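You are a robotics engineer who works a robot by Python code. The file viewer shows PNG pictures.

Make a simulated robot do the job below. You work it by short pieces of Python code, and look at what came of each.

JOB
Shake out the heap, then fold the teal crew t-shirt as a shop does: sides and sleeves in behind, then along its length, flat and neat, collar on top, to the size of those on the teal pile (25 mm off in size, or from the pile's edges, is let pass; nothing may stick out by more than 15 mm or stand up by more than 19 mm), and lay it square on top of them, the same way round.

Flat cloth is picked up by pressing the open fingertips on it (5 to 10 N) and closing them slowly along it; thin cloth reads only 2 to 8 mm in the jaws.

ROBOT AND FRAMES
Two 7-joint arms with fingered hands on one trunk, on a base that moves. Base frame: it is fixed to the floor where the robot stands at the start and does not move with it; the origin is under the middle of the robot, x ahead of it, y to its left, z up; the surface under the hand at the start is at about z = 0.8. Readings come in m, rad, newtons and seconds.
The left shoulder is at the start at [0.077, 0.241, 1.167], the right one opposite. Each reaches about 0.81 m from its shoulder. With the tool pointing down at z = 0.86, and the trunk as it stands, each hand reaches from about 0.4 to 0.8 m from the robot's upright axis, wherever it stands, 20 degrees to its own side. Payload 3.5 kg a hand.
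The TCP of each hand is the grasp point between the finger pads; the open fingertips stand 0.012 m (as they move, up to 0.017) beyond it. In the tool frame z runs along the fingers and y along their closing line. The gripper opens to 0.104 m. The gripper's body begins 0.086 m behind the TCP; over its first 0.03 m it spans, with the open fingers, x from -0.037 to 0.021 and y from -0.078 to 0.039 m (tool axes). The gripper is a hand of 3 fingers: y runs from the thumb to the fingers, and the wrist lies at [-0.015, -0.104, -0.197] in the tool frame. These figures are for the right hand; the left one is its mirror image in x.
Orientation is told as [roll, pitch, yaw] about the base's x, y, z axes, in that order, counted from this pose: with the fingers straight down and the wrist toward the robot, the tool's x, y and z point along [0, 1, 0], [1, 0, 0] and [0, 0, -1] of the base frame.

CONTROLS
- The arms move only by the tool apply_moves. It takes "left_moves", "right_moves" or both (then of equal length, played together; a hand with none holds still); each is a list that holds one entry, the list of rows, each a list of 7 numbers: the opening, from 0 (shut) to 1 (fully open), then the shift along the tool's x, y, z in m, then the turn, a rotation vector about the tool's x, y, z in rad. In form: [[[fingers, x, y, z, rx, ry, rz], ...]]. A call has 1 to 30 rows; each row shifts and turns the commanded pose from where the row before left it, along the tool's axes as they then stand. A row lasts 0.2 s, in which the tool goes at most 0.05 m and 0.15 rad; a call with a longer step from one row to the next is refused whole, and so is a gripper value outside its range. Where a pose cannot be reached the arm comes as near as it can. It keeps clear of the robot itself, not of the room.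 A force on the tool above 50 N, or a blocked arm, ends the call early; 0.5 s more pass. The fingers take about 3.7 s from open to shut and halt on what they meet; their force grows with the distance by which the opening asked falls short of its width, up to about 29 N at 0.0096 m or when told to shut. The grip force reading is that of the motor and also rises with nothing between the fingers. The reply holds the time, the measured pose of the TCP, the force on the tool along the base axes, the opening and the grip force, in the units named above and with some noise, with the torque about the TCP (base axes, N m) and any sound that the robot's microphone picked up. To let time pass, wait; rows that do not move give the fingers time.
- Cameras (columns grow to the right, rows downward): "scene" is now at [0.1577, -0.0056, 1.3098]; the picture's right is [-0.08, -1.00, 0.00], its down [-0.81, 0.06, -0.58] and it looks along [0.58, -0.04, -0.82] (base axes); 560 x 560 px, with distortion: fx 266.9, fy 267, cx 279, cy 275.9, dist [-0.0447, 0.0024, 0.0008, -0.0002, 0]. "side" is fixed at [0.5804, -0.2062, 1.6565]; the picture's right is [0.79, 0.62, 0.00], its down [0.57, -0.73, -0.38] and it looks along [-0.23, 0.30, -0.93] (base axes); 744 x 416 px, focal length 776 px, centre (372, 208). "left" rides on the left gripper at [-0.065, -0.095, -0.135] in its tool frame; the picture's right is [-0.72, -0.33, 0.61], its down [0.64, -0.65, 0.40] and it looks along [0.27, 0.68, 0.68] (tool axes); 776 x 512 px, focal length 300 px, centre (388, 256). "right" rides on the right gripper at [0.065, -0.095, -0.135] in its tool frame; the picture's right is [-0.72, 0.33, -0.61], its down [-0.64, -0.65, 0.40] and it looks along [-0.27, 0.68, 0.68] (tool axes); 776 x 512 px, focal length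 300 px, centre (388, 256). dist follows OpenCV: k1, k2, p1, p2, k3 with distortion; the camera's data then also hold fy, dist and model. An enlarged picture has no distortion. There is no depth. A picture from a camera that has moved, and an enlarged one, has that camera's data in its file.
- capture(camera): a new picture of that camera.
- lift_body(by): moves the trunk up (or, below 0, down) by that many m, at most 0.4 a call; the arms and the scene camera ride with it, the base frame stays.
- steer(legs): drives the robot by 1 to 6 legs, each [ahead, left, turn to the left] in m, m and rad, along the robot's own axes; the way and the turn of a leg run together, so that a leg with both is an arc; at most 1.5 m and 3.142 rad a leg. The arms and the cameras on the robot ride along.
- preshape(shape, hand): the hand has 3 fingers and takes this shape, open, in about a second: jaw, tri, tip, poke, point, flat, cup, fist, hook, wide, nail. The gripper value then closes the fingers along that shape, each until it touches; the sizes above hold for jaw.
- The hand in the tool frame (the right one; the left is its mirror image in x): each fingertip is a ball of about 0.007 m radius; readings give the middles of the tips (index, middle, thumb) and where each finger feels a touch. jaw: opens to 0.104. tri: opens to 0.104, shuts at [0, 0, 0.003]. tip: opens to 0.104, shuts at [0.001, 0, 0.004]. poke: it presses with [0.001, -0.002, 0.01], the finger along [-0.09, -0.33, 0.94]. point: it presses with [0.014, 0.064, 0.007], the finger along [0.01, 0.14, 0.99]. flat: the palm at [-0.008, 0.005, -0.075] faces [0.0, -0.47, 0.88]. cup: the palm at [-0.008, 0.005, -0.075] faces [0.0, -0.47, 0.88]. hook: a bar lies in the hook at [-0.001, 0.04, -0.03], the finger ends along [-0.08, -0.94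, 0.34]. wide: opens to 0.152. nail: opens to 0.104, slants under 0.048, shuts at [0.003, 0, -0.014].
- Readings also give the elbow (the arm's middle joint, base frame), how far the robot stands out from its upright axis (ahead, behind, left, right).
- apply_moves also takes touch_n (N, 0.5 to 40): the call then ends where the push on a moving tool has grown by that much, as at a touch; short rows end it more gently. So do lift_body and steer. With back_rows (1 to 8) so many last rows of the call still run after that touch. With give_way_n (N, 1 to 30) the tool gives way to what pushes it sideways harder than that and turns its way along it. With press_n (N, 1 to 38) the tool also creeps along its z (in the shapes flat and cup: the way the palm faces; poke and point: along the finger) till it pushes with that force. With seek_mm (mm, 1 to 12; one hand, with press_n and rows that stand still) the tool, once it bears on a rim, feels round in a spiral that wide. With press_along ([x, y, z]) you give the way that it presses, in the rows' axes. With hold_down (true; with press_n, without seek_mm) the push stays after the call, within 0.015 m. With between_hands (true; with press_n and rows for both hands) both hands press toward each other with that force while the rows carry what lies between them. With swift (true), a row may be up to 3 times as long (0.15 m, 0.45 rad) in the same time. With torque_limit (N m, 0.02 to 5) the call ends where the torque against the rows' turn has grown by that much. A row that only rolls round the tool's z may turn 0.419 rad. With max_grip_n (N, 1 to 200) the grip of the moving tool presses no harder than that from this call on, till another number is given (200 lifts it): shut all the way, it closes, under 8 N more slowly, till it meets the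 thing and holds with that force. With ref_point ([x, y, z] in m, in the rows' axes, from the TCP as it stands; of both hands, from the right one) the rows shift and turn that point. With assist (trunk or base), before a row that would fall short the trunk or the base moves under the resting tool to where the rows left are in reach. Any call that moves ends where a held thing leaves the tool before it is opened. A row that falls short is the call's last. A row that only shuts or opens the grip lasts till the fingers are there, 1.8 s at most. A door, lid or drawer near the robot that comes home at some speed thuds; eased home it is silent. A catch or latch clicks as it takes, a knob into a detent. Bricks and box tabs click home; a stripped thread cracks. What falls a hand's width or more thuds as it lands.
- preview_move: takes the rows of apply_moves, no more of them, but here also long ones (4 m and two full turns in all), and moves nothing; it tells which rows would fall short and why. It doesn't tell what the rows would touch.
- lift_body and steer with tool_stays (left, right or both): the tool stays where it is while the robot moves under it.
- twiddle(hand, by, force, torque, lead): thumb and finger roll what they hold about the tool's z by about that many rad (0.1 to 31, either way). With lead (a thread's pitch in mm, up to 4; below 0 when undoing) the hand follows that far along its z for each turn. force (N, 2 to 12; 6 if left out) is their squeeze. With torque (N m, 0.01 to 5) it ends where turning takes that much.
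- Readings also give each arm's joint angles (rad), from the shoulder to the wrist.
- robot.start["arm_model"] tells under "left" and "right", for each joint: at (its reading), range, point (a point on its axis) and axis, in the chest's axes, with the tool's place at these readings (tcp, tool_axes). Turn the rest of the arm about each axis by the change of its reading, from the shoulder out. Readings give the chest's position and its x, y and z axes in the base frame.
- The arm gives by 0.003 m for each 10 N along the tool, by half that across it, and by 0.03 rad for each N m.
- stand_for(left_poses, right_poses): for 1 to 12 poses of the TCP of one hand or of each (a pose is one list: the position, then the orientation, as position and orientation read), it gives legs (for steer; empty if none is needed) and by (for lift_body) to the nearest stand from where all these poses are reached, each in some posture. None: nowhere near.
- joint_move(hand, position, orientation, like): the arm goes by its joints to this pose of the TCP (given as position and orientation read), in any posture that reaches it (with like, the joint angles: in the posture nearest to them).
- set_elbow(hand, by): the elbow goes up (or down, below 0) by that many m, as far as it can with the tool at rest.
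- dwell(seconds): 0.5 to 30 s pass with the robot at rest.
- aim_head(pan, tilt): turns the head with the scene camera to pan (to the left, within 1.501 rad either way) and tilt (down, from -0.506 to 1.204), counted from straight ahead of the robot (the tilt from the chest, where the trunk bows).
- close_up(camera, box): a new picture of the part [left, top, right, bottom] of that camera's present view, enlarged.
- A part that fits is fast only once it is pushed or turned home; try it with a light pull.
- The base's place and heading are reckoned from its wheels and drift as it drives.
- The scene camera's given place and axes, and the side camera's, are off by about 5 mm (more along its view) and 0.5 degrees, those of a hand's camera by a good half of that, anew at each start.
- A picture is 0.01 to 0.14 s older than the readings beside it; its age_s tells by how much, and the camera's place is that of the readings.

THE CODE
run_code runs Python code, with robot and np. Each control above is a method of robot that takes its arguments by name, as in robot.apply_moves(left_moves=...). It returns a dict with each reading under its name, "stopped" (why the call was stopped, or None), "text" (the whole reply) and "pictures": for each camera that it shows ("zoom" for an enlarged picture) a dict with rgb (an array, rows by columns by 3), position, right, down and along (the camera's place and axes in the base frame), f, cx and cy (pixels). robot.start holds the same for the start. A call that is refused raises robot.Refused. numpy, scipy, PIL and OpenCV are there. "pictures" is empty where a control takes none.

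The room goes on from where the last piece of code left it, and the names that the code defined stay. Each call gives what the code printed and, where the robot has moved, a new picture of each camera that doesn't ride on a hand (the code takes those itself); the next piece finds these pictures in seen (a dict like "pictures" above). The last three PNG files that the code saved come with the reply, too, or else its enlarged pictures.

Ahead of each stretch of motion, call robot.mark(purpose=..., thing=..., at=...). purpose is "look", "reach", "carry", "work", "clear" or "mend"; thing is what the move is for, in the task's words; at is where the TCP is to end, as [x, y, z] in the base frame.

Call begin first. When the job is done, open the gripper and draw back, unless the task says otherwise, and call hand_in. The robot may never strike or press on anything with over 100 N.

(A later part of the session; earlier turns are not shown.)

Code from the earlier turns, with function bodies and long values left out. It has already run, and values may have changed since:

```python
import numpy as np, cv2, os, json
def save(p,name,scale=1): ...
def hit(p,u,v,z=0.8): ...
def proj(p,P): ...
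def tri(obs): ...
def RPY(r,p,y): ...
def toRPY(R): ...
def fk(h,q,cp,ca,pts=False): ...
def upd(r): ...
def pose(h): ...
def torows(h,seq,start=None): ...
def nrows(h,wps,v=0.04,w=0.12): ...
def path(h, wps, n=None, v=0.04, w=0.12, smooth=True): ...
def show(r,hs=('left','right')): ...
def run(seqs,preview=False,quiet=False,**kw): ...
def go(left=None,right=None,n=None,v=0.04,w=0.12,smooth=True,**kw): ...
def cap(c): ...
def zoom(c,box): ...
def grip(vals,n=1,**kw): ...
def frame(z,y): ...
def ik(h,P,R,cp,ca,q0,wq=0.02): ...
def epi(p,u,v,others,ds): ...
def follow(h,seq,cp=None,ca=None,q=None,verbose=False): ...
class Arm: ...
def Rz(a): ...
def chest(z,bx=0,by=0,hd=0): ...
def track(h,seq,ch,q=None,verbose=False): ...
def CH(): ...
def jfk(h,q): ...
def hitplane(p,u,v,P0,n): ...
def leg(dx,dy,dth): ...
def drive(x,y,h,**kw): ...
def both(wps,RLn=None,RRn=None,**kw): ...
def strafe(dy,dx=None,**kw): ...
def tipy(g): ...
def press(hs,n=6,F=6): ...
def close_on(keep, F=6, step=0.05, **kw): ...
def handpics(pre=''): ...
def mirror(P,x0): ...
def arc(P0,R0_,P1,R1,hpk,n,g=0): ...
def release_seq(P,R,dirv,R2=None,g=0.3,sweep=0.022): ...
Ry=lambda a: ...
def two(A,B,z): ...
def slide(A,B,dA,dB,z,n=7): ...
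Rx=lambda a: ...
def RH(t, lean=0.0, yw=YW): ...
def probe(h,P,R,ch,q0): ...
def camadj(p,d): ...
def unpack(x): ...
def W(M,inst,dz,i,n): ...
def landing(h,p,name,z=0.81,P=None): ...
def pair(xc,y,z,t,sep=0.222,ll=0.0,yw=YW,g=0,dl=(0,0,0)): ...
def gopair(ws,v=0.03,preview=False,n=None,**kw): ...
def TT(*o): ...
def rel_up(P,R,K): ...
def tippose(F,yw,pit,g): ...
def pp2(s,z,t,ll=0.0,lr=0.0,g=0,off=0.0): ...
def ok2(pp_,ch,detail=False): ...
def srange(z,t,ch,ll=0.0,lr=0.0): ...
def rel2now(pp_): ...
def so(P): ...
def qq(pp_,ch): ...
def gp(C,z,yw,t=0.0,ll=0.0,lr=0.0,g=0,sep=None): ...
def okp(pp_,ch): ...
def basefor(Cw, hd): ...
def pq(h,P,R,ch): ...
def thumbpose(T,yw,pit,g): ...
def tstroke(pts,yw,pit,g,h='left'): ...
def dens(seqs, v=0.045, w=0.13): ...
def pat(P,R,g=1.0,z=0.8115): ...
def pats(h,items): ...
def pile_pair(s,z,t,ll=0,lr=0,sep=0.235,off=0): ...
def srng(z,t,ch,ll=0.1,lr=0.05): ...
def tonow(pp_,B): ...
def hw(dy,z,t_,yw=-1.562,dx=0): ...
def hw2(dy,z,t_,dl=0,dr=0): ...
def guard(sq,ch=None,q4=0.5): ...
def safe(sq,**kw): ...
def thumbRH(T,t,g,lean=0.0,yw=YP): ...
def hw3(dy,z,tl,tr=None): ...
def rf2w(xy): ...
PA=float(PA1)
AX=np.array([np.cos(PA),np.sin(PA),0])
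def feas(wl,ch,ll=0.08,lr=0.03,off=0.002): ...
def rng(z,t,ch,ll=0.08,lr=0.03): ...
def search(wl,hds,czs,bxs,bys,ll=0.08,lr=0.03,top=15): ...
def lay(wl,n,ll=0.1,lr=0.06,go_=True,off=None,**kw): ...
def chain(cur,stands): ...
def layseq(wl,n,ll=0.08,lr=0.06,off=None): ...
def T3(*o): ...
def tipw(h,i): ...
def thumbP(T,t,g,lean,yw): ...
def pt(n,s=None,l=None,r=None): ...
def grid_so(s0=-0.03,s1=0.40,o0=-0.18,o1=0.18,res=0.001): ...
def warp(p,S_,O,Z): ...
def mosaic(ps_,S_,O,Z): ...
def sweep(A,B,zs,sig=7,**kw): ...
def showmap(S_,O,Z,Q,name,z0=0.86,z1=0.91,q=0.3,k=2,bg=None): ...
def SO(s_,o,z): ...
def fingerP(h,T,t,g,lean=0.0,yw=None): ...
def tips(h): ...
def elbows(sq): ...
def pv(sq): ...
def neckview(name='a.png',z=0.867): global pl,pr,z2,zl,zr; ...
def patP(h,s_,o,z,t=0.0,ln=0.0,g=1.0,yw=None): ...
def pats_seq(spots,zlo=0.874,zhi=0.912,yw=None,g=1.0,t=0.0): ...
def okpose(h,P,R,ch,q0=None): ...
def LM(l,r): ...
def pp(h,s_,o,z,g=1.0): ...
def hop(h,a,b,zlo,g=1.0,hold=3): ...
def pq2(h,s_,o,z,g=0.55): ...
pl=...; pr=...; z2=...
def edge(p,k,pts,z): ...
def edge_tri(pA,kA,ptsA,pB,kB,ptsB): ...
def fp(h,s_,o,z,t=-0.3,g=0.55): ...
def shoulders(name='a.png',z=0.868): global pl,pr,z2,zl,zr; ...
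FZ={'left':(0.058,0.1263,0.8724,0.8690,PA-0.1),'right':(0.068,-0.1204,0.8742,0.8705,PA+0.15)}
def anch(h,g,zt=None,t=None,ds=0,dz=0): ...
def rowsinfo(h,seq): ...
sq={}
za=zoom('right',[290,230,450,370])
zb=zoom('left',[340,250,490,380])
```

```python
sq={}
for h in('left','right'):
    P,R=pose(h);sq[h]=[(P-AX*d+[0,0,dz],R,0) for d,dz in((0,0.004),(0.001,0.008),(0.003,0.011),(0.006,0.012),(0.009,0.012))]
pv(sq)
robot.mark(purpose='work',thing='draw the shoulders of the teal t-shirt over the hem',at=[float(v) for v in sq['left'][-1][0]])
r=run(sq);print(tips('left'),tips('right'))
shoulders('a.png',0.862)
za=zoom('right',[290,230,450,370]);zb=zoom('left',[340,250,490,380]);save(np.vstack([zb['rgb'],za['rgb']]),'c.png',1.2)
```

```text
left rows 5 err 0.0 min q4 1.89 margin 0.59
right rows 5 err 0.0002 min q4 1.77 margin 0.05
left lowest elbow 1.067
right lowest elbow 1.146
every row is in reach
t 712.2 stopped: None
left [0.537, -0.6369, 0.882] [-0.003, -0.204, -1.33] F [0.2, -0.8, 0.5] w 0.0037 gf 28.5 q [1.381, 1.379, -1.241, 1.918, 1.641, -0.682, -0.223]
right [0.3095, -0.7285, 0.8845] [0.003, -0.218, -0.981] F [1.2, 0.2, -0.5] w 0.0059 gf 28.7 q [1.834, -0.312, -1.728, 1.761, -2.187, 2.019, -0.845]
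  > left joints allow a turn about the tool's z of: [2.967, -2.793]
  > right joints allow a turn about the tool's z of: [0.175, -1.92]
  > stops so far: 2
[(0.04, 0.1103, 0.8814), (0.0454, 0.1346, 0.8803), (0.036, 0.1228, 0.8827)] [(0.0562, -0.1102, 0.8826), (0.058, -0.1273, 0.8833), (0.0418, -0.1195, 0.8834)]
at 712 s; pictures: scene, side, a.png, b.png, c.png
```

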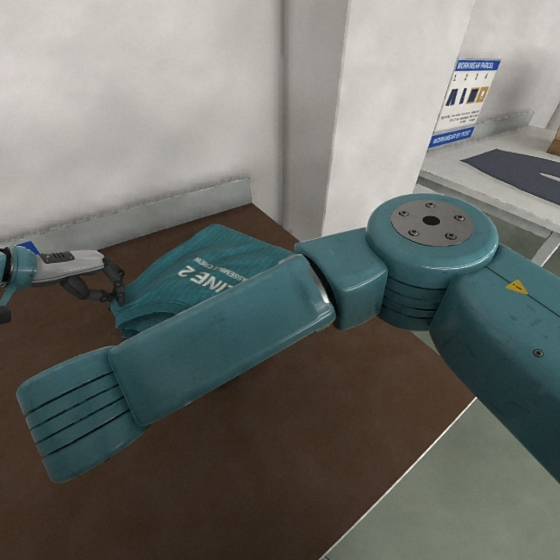

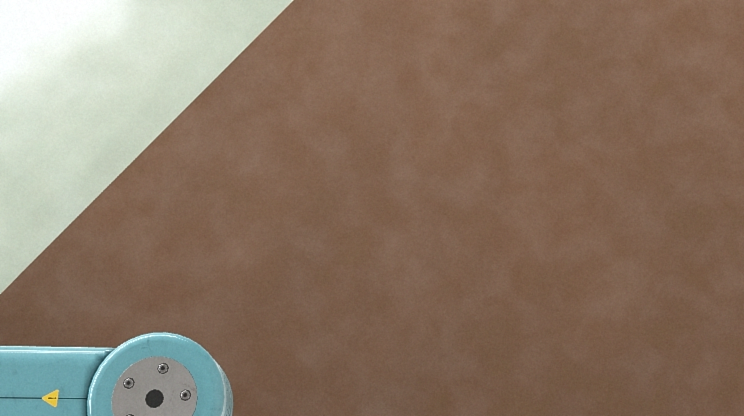

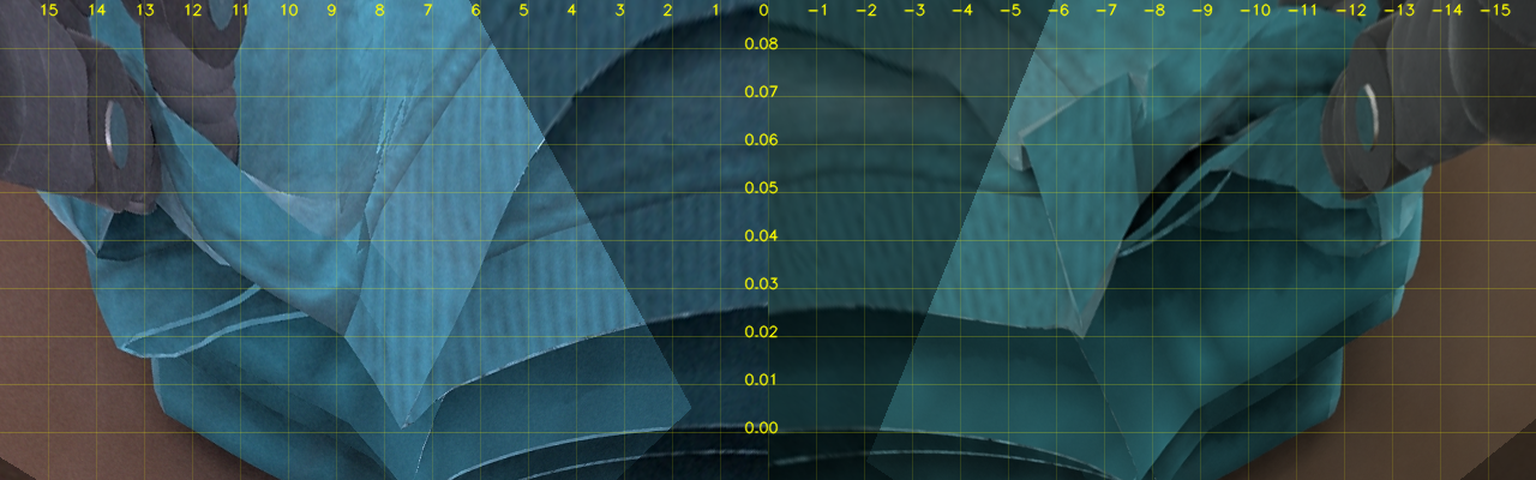

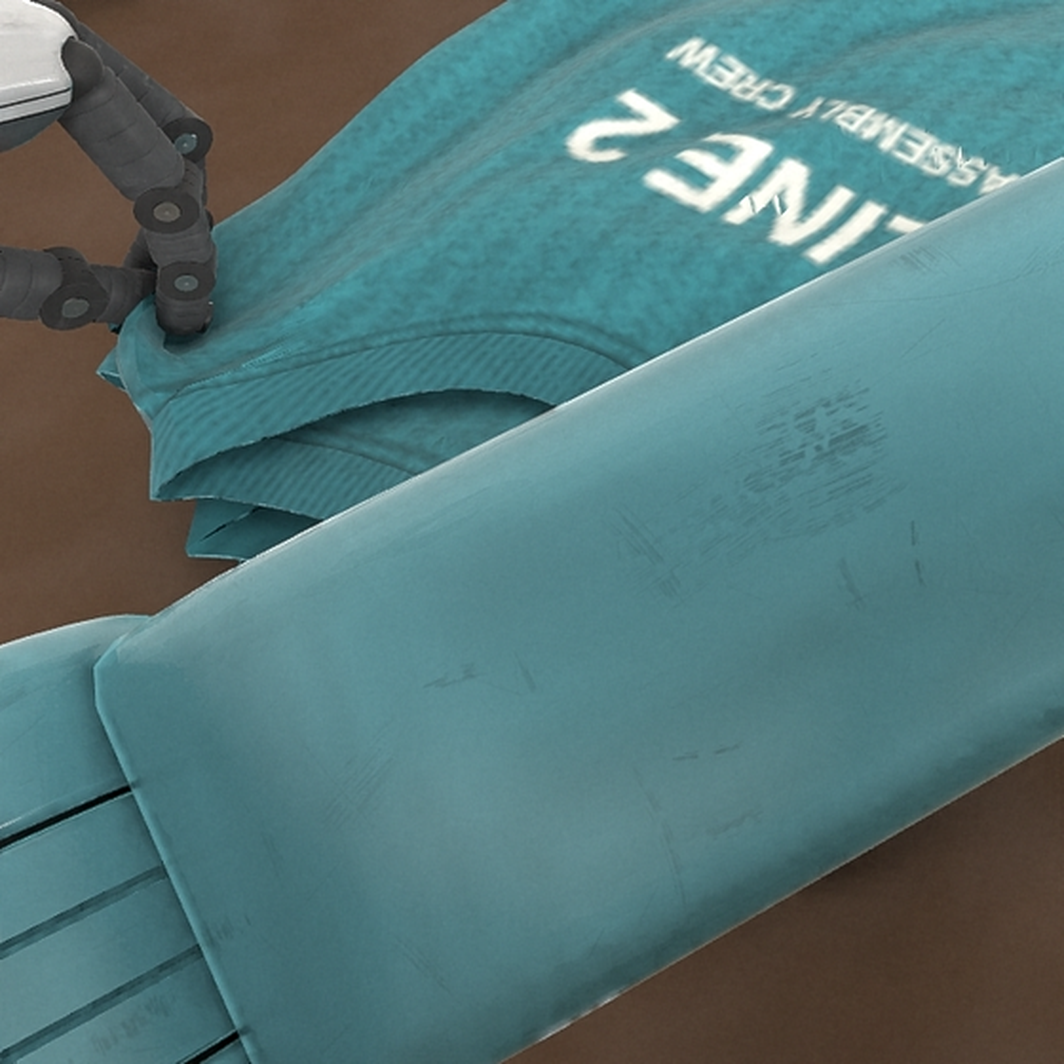

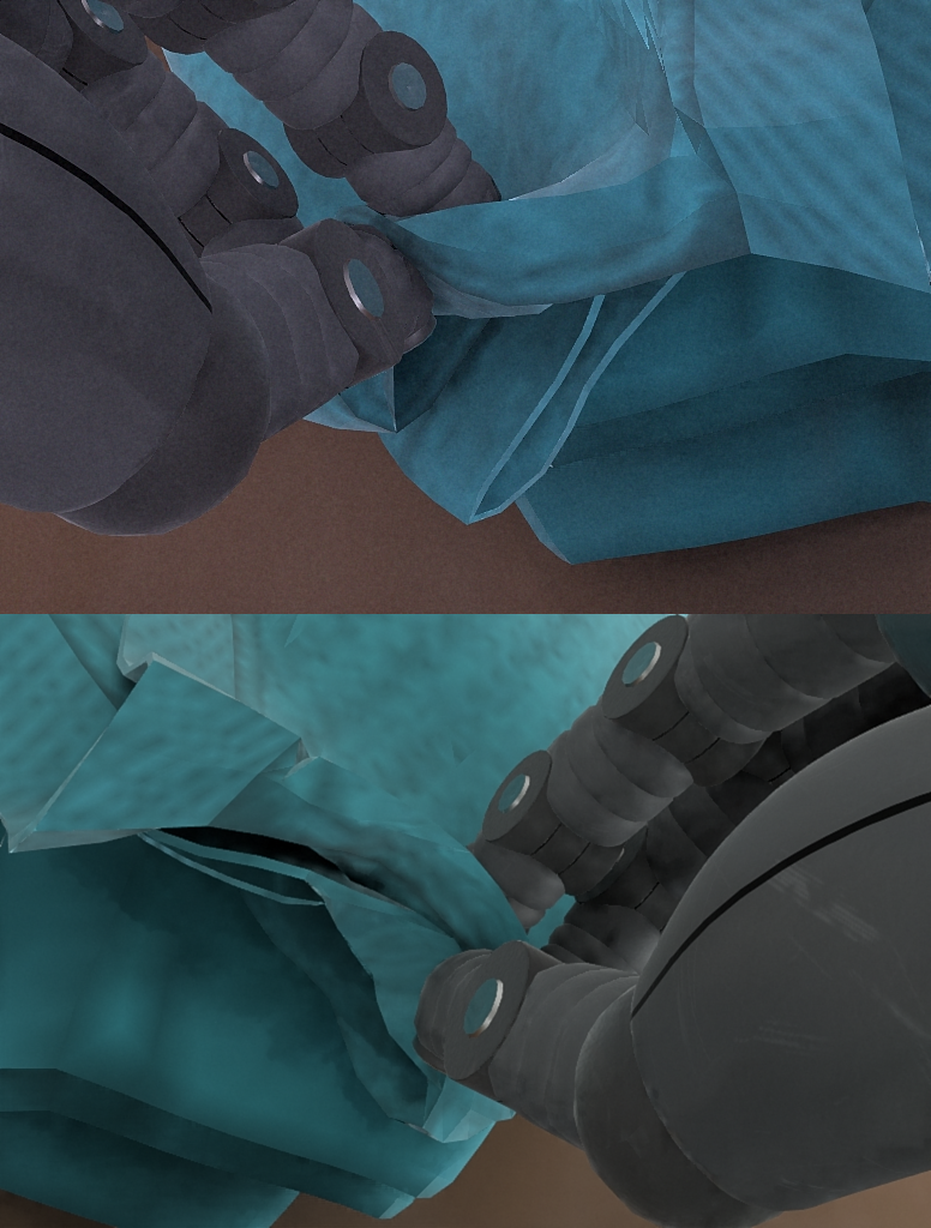

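```python
zs=zoom('scene',[170,215,320,310]);save(zs,'a.png',1.6)
print('2 end',so(hit(z2,628/1.9,92/1.9,0.887)),'N mark',so(hit(z2,765/1.9,205/1.9,0.885)),'W',so(hit(z2,668/1.9,62/1.9,0.889)))
print('front neck',so(hit(z2,470/1.9,390/1.9,0.877)),'neck tip L',so(hit(z2,150/1.9,499/1.9,0.862)),'pile neck',so(hit(z2,186/1.9,556/1.9,0.8413)),'hem L',so(hit(z2,98/1.9,372/1.9,0.8613)))
ortho_,_=mosaic([cap('scene'),zs],*grid_so(0.1,0.40,-0.17,0.17,0.0005),0.882)
im=ortho_.copy();S_,O=grid_so(0.1,0.40,-0.17,0.17,0.0005)
for s_ in np.arange(0.15,0.4,0.01):
    r_=int(np.argmin(abs(S_[:,0]-s_)));ov=im.copy();cv2.line(ov,(0,r_),(im.shape[1],r_),(255,255,0),1);im=cv2.addWeighted(ov,0.15,im,0.85,0);cv2.putText(im,'%.2f'%s_,(0,r_),cv2.FONT_HERSHEY_SIMPLEX,0.4,(255,255,0),1,cv2.LINE_AA)
save(im,'b.png',1.5)
```

```text
2 end (0.1757, 0.071, 0.887) N mark (0.1624, -0.0024, 0.885) W (0.1923, 0.0691, 0.889)
front neck (0.0676, 0.0224, 0.877) neck tip L (-0.0005, 0.0795, 0.862) pile neck (-0.0025, 0.074, 0.8413) hem L (0.0184, 0.1354, 0.8613)
at 712 s; pictures: a.png, b.png
```

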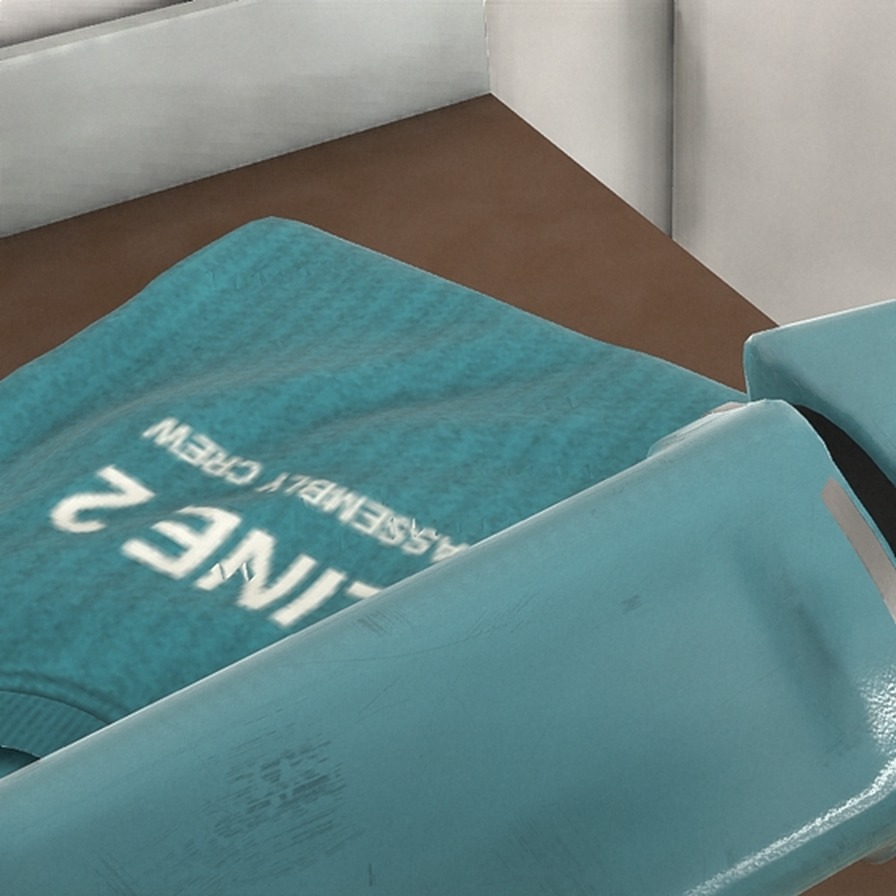

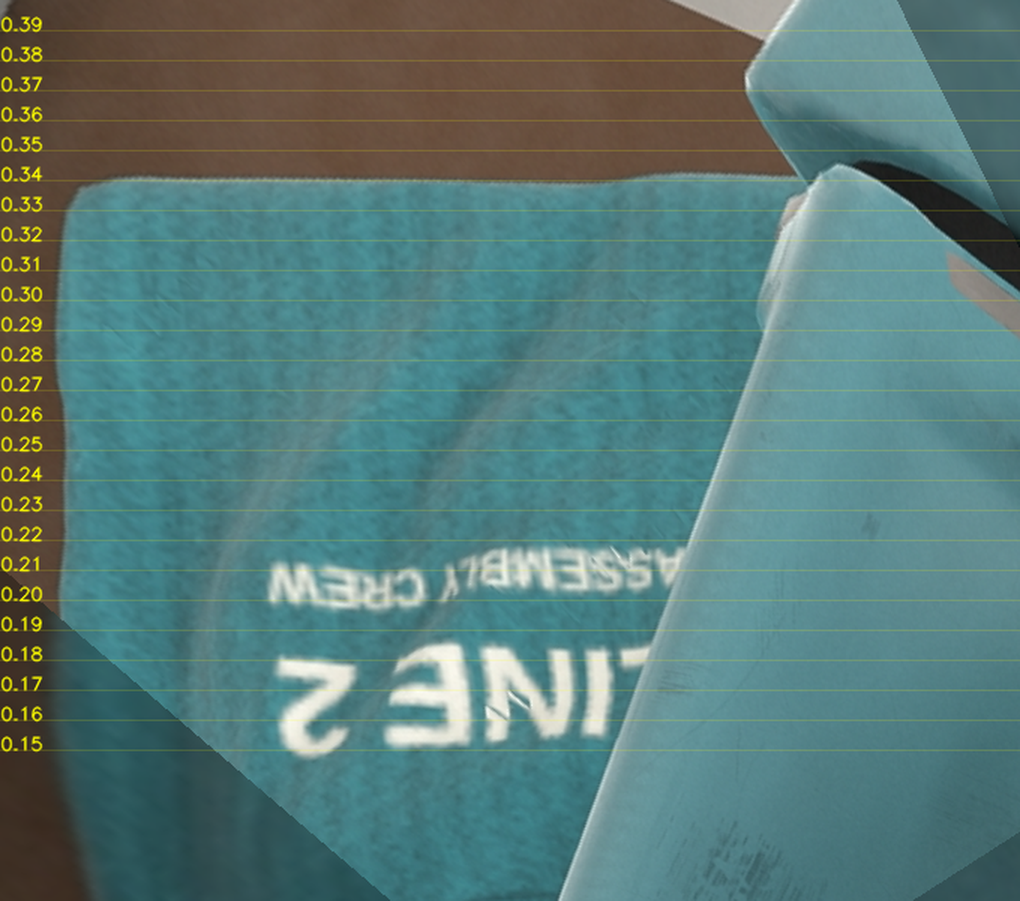

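```python
def fcentre(h): return (tipw(h,0)+tipw(h,1))/2
sq={}
for h,pull,yw,zs_,zp_ in(('left',0.002,PA-0.1,0.8755,0.8705),('right',0.005,PA+0.25,0.8775,0.872)):
    P,R=pose(h);seq=[(P-AX*pull*u+[0,0,dz],R,0) for u,dz in((0.5,0),(1,-0.001),(1,-0.004),(1,-0.0062))]
    # the finger pair as it will stand at an opening of 0.05
    Pn,Rn,_=seq[-1];F0=Pn+Rn@np.array([0.0025 if h=='left' else -0.0025,tipy(0.05),0.0035]);s0,o0,z0=so(F0);print(h,s0,o0,z0)
    for d,z,t,g in((0,z0,0.19,0.06),(0,z0,0.14,0.11),(0.001,zs_,0.07,0.16),(0.002,zs_,0.0,0.21),(0.004,zs_,-0.07,0.26),(0.007,zs_,-0.14,0.31),(0.010,zs_,-0.2,0.36),(0.013,zs_,-0.25,0.41),(0.014,zp_+0.002,-0.28,0.45),(0.014,zp_,-0.28,0.45),(0.014,zp_,-0.28,0.45),(0.014,zp_,-0.28,0.45),(0.014,0.88,-0.28,0.45),(0.014,0.895,-0.28,0.45),(0.012,0.91,-0.28,0.45)):
        seq.append(fingerP(h,SO(s0-d,o0,z),t,g,0,yw))
    sq[h]=seq
ok=pv(sq);print(rowsinfo('right',sq['right']))
robot.mark(purpose='work',thing='lay the shoulders of the teal t-shirt flat over the hem',at=[float(v) for v in sq['left'][13][0]])
r=run(sq);print(tips('left'),tips('right'))
shoulders()
```

```text
left 0.0438 0.1265 0.8743
right 0.0518 -0.1199 0.877
left rows 19 err 0.0001 min q4 1.78 margin 0.59
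right rows 19 err 0.0003 min q4 1.68 margin 0.05
left lowest elbow 1.068
right lowest elbow 1.129
every row is in reach
[(0.0, -0.35, 1.87), (0.0, -0.35, 1.91), (0.0, -0.35, 1.91), (0.0, -0.35, 1.91), (0.0, -0.35, 1.85), (0.0, -0.35, 1.75), (0.0, -0.33, 1.69), (0.0, -0.3, 1.64), (0.0, -0.28, 1.6), (0.0, -0.25, 1.57), (0.0, -0.24, 1.55), (0.0, -0.22, 1.53), (0.0, -0.22, 1.51), (0.0, -0.22, 1.51), (0.0, -0.22, 1.51), (0.0, -0.22, 1.5), (0.0, -0.22, 1.51), (0.0, -0.21, 1.52), (0.0, -0.2, 1.53)]
t 716.6 stopped: None
left [0.5285, -0.6062, 0.9216] [-0.002, 0.279, -1.332] F [-0.4, 0.4, 1.0] w 0.0474 gf 0.0 q [1.635, 1.162, -1.223, 1.778, 1.574, -1.41, -0.065]
right [0.2937, -0.697, 0.9213] [0.002, 0.278, -0.979] F [-0.4, -0.6, -1.3] w 0.0474 gf 0.0 q [1.983, -0.187, -1.574, 1.681, -1.7, 1.721, -0.976]
  > left joints allow a turn about the tool's z of: [1.92, -3.142]
  > right joints allow a turn about the tool's z of: [0.698, -1.745]
  > stops so far: 2
[(0.0315, 0.1174, 0.9095), (0.0337, 0.1352, 0.9098), (-0.0264, 0.1304, 0.9267)] [(0.0367, -0.1111, 0.9093), (0.0417, -0.1279, 0.9085), (-0.019, -0.1333, 0.9273)]
at 717 s; pictures: scene, side, a.png, b.png, c.png
```

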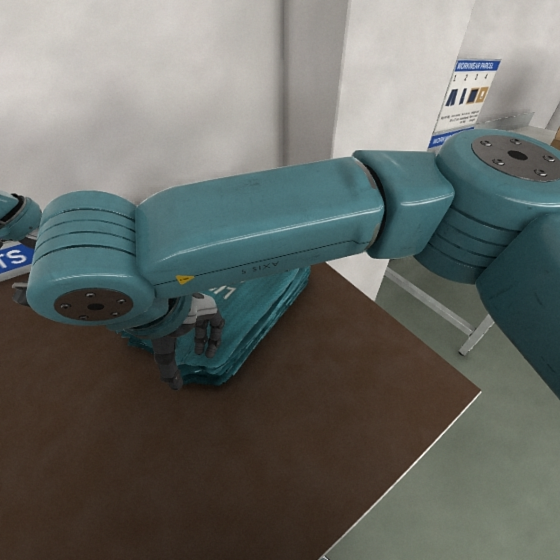

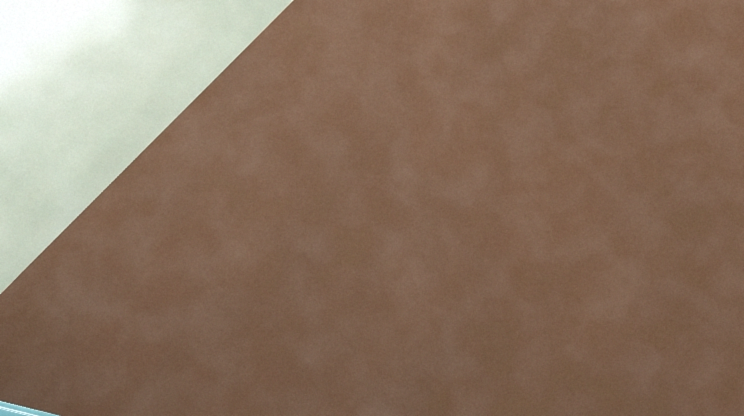

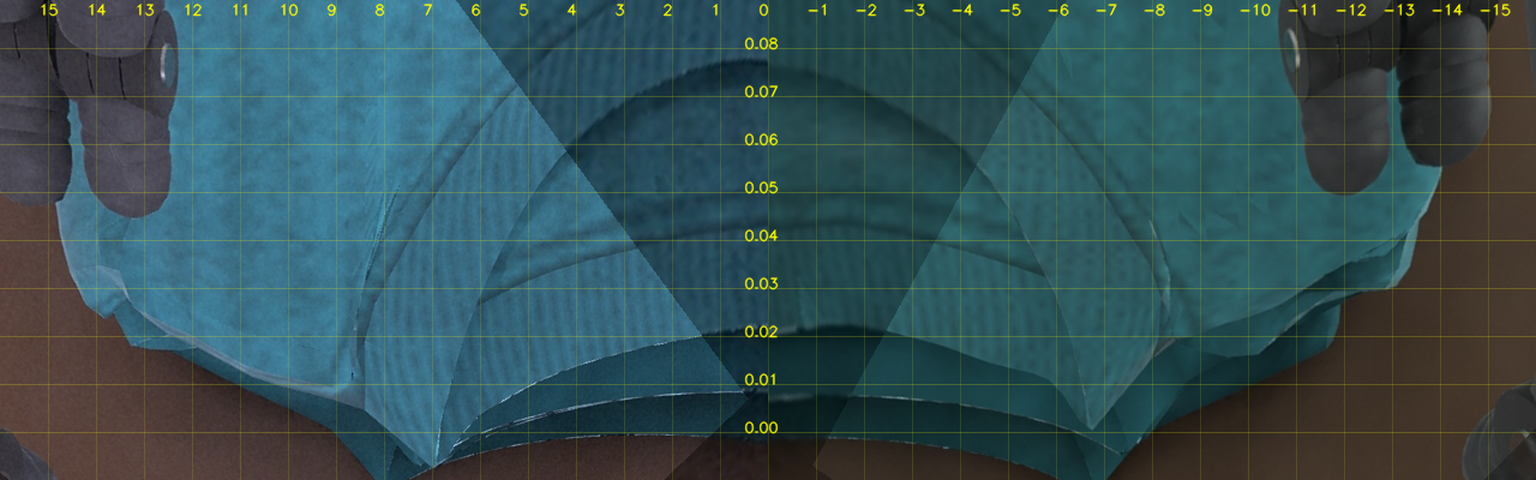

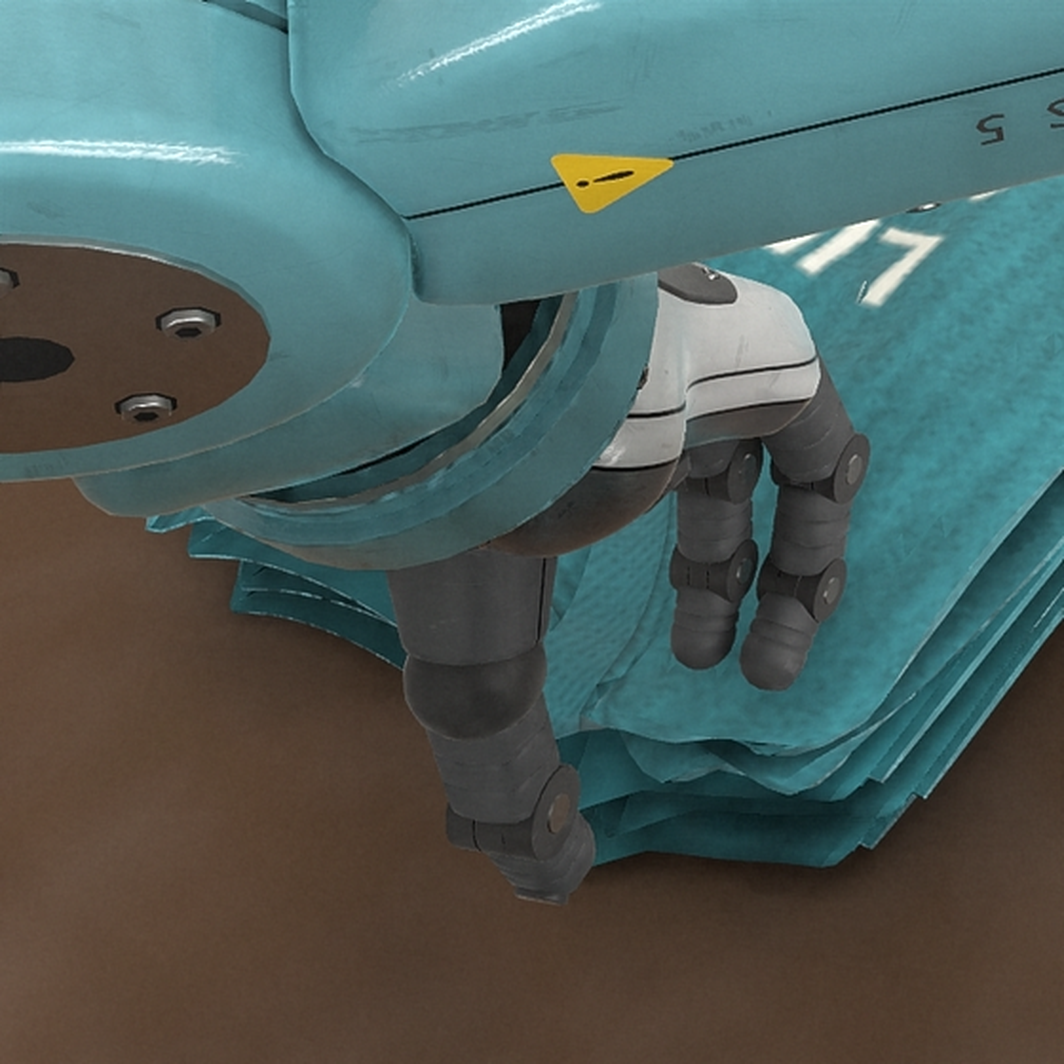

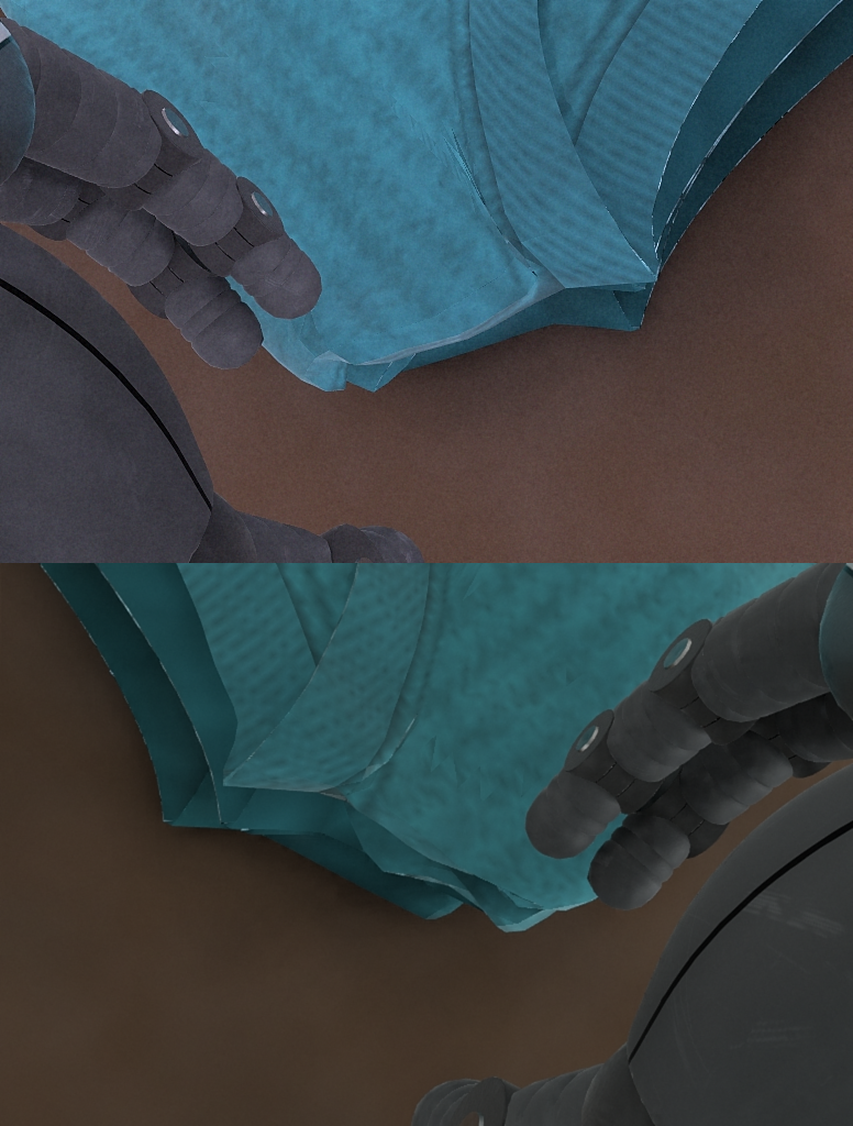

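```python
END={'left':(SO(0.05,0.15,1.02),RH(-0.15,0,PA-0.1),1.0),'right':(SO(0.085,-0.15,1.02),RH(-0.15,0,PA+0.3),1.0)}
sq={h:path(h,[END[h]],8,0.02,0.1) for h in END}
if pv(sq):
    robot.mark(purpose='clear',thing='folded teal t-shirt',at=[float(v) for v in END['left'][0]])
    r=run(sq)
    pl=cap('left');pr=cap('right')
    zl=zoom('left',[340,10,776,370]);zr=zoom('right',[0,30,440,380]);z2=zoom('scene',[95,190,325,420])
    S_,O,Z,Q=sweep([pl,zl],[pr,zr],np.arange(0.85,0.905,0.001),sig=8)
    bg,_=mosaic([pl,zl],S_,O,0.878)
    showmap(S_,O,Z,Q,'a.png',bg=bg)
    save(np.vstack([zl['rgb'],zr['rgb']]),'b.png',1.4);save(z2,'c.png',1.9)
    m=(Q>0.55)&(S_>0.04)&(S_<0.325)&(abs(O-0.003)<0.12);print(m.mean(),np.percentile(Z[m],[5,25,50,75,95,99]))
```

```text
left rows 8 err 0.0001 min q4 1.53 margin 0.53
right rows 8 err 0.0003 min q4 1.7 margin 0.24
left lowest elbow 1.087
right lowest elbow 1.181
every row is in reach
t 718.7 stopped: None
left [0.5653, -0.6418, 1.0197] [0.0, 0.154, -1.332] F [-0.7, 0.3, 0.8] w 0.0984 gf 0.0 q [1.826, 1.019, -1.155, 1.524, 1.641, -1.524, -0.147]
right [0.2943, -0.7748, 1.0196] [-0.003, 0.154, -0.93] F [0.1, 0.2, -0.8] w 0.0977 gf 0.0 q [2.288, 0.016, -1.576, 1.735, -1.539, 1.691, -1.185]
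  > left joints allow a turn about the tool's z of: [1.047, -2.793]
  > right joints allow a turn about the tool's z of: [1.222, -1.571]
  > stops so far: 2
0.3824117040474349 [0.869 0.882 0.885 0.888 0.89  0.891]
at 719 s; pictures: scene, side, a.png, b.png, c.png
```

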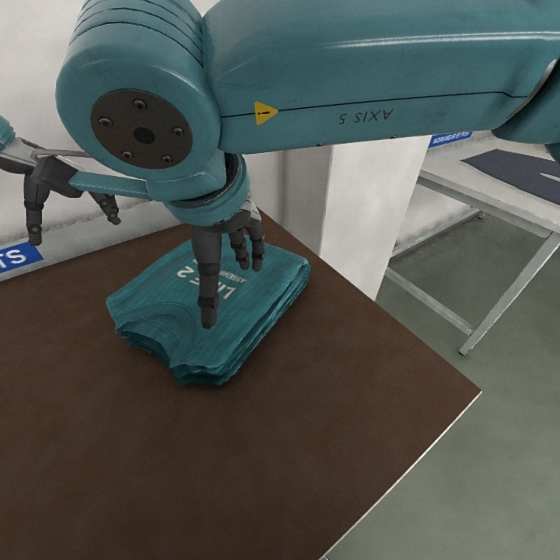

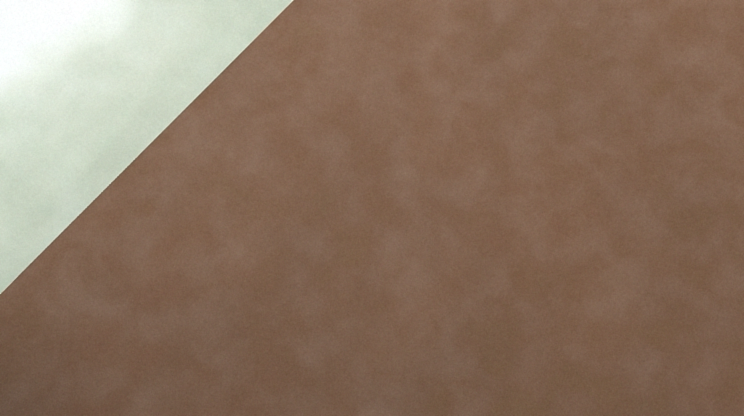

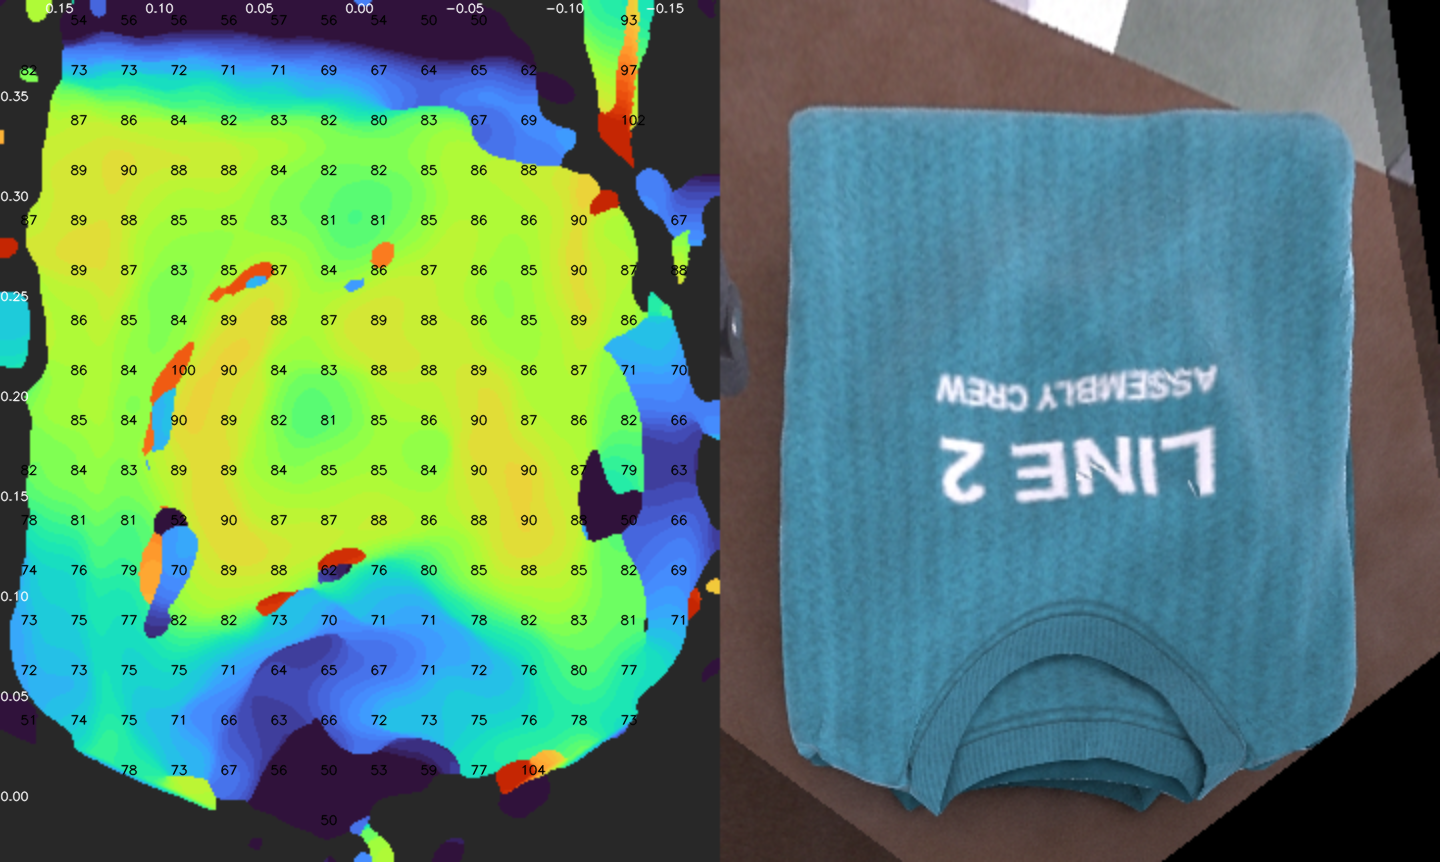

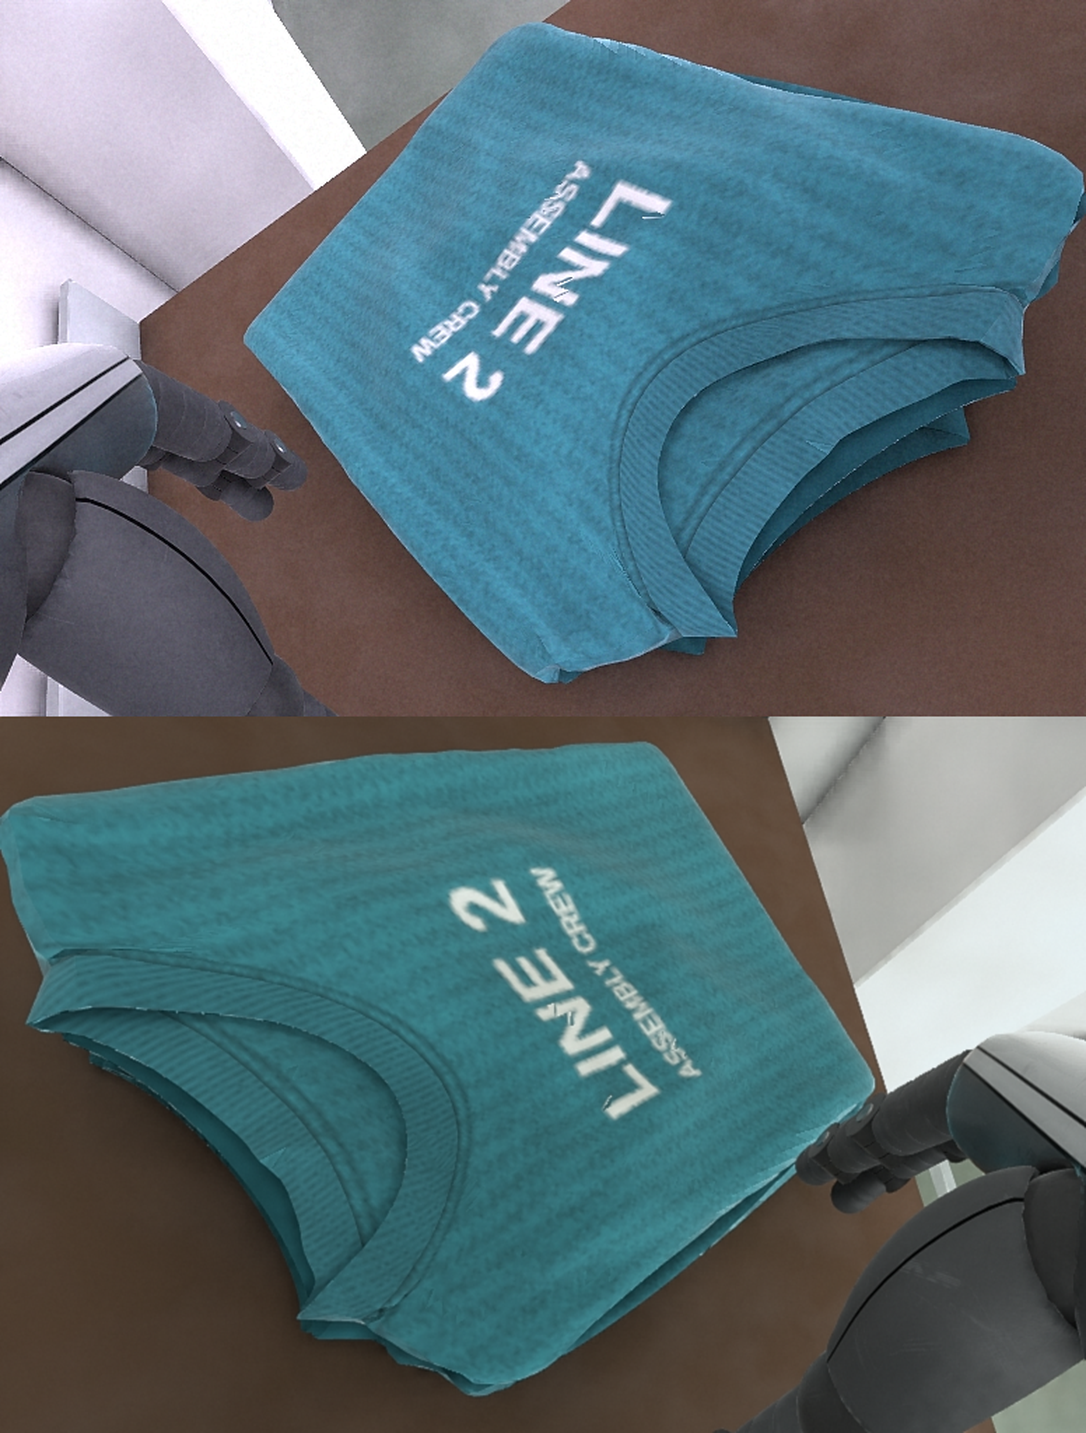

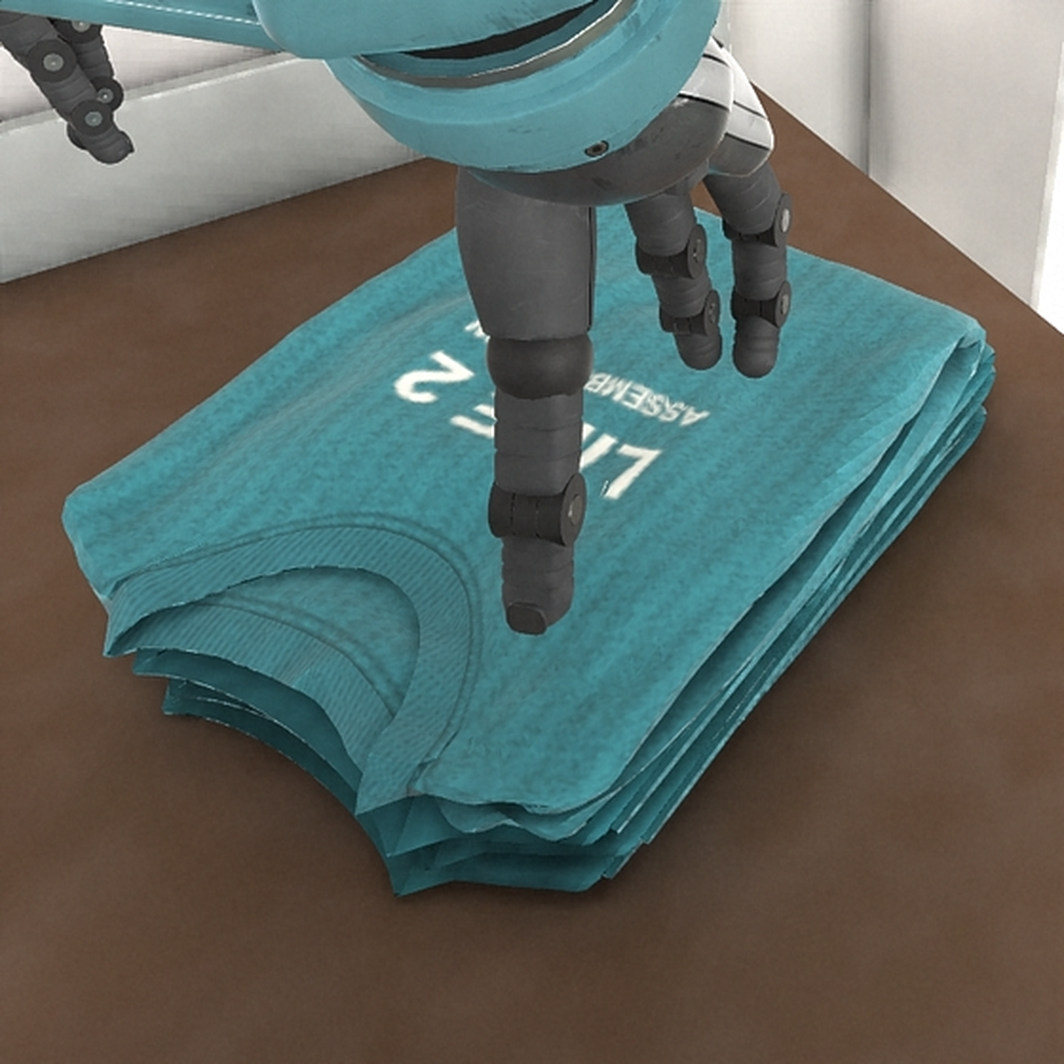

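```python
zA=zoom('scene',[205,275,315,390]);save(zA,'a.png',1.9)
zB=zoom('right',[220,240,410,385]);save(zB,'b.png',1.6)
k=1.4
print('left edge',edge(zl,k,[(247,345),(310,428),(380,515),(460,605),(530,672)],0.873))
print('fold edge',edge(zl,k,[(258,320),(330,235),(400,145),(480,55)],0.881))
S,L_,R_=(z2,1.9),(zl,k),(zr,k)
pt('neck tip L',(104,655),(736,636),(27,1024-717));pt('neck tip R',(356,813),(1023,374),(299,1317-717));pt('pile neck L',(133,672),None,(62,1042-717))
S_,O=grid_so(-0.02,0.37,-0.165,0.165,0.0004)
b,_=mosaic([pr,zr,zB],S_,O,0.87);a,_=mosaic([pl,zl],S_,O,0.873);im=np.hstack([a[:,:412],b[:,412:]]).copy()
for o in np.arange(-0.16,0.161,0.01):
    c_=int(np.argmin(abs(O[0]-o)));ov=im.copy();cv2.line(ov,(c_,0),(c_,im.shape[0]),(255,255,0),1);im=cv2.addWeighted(ov,0.12,im,0.88,0);cv2.putText(im,'%d'%round(o*100),(c_-8,12),cv2.FONT_HERSHEY_SIMPLEX,0.3,(255,255,0),1,cv2.LINE_AA)
for s_ in np.arange(0,0.37,0.05):
    r_=int(np.argmin(abs(S_[:,0]-s_)));cv2.putText(im,'%.2f'%s_,(0,r_),cv2.FONT_HERSHEY_SIMPLEX,0.35,(255,255,0),1,cv2.LINE_AA)
save(im,'c.png',1.3)
```

```text
left edge [(0.3394, 0.1461), (0.2339, 0.1498), (0.1482, 0.1509), (0.0773, 0.1487), (0.032, 0.1437)]
fold edge [(0.3386, 0.1261), (0.339, 0.0464), (0.3447, -0.0299), (0.3417, -0.1037)]
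neck tip L             (-0.0067, 0.0707, 0.8622) [0.0007 0.0005 0.0006]
neck tip R             (0.0017, -0.066, 0.8645) [0.0008 0.0002 0.0009]
pile neck L            (-0.0025, 0.0694, 0.8467) [0.0004 0.0004]
at 719 s; pictures: a.png, b.png, c.png
```

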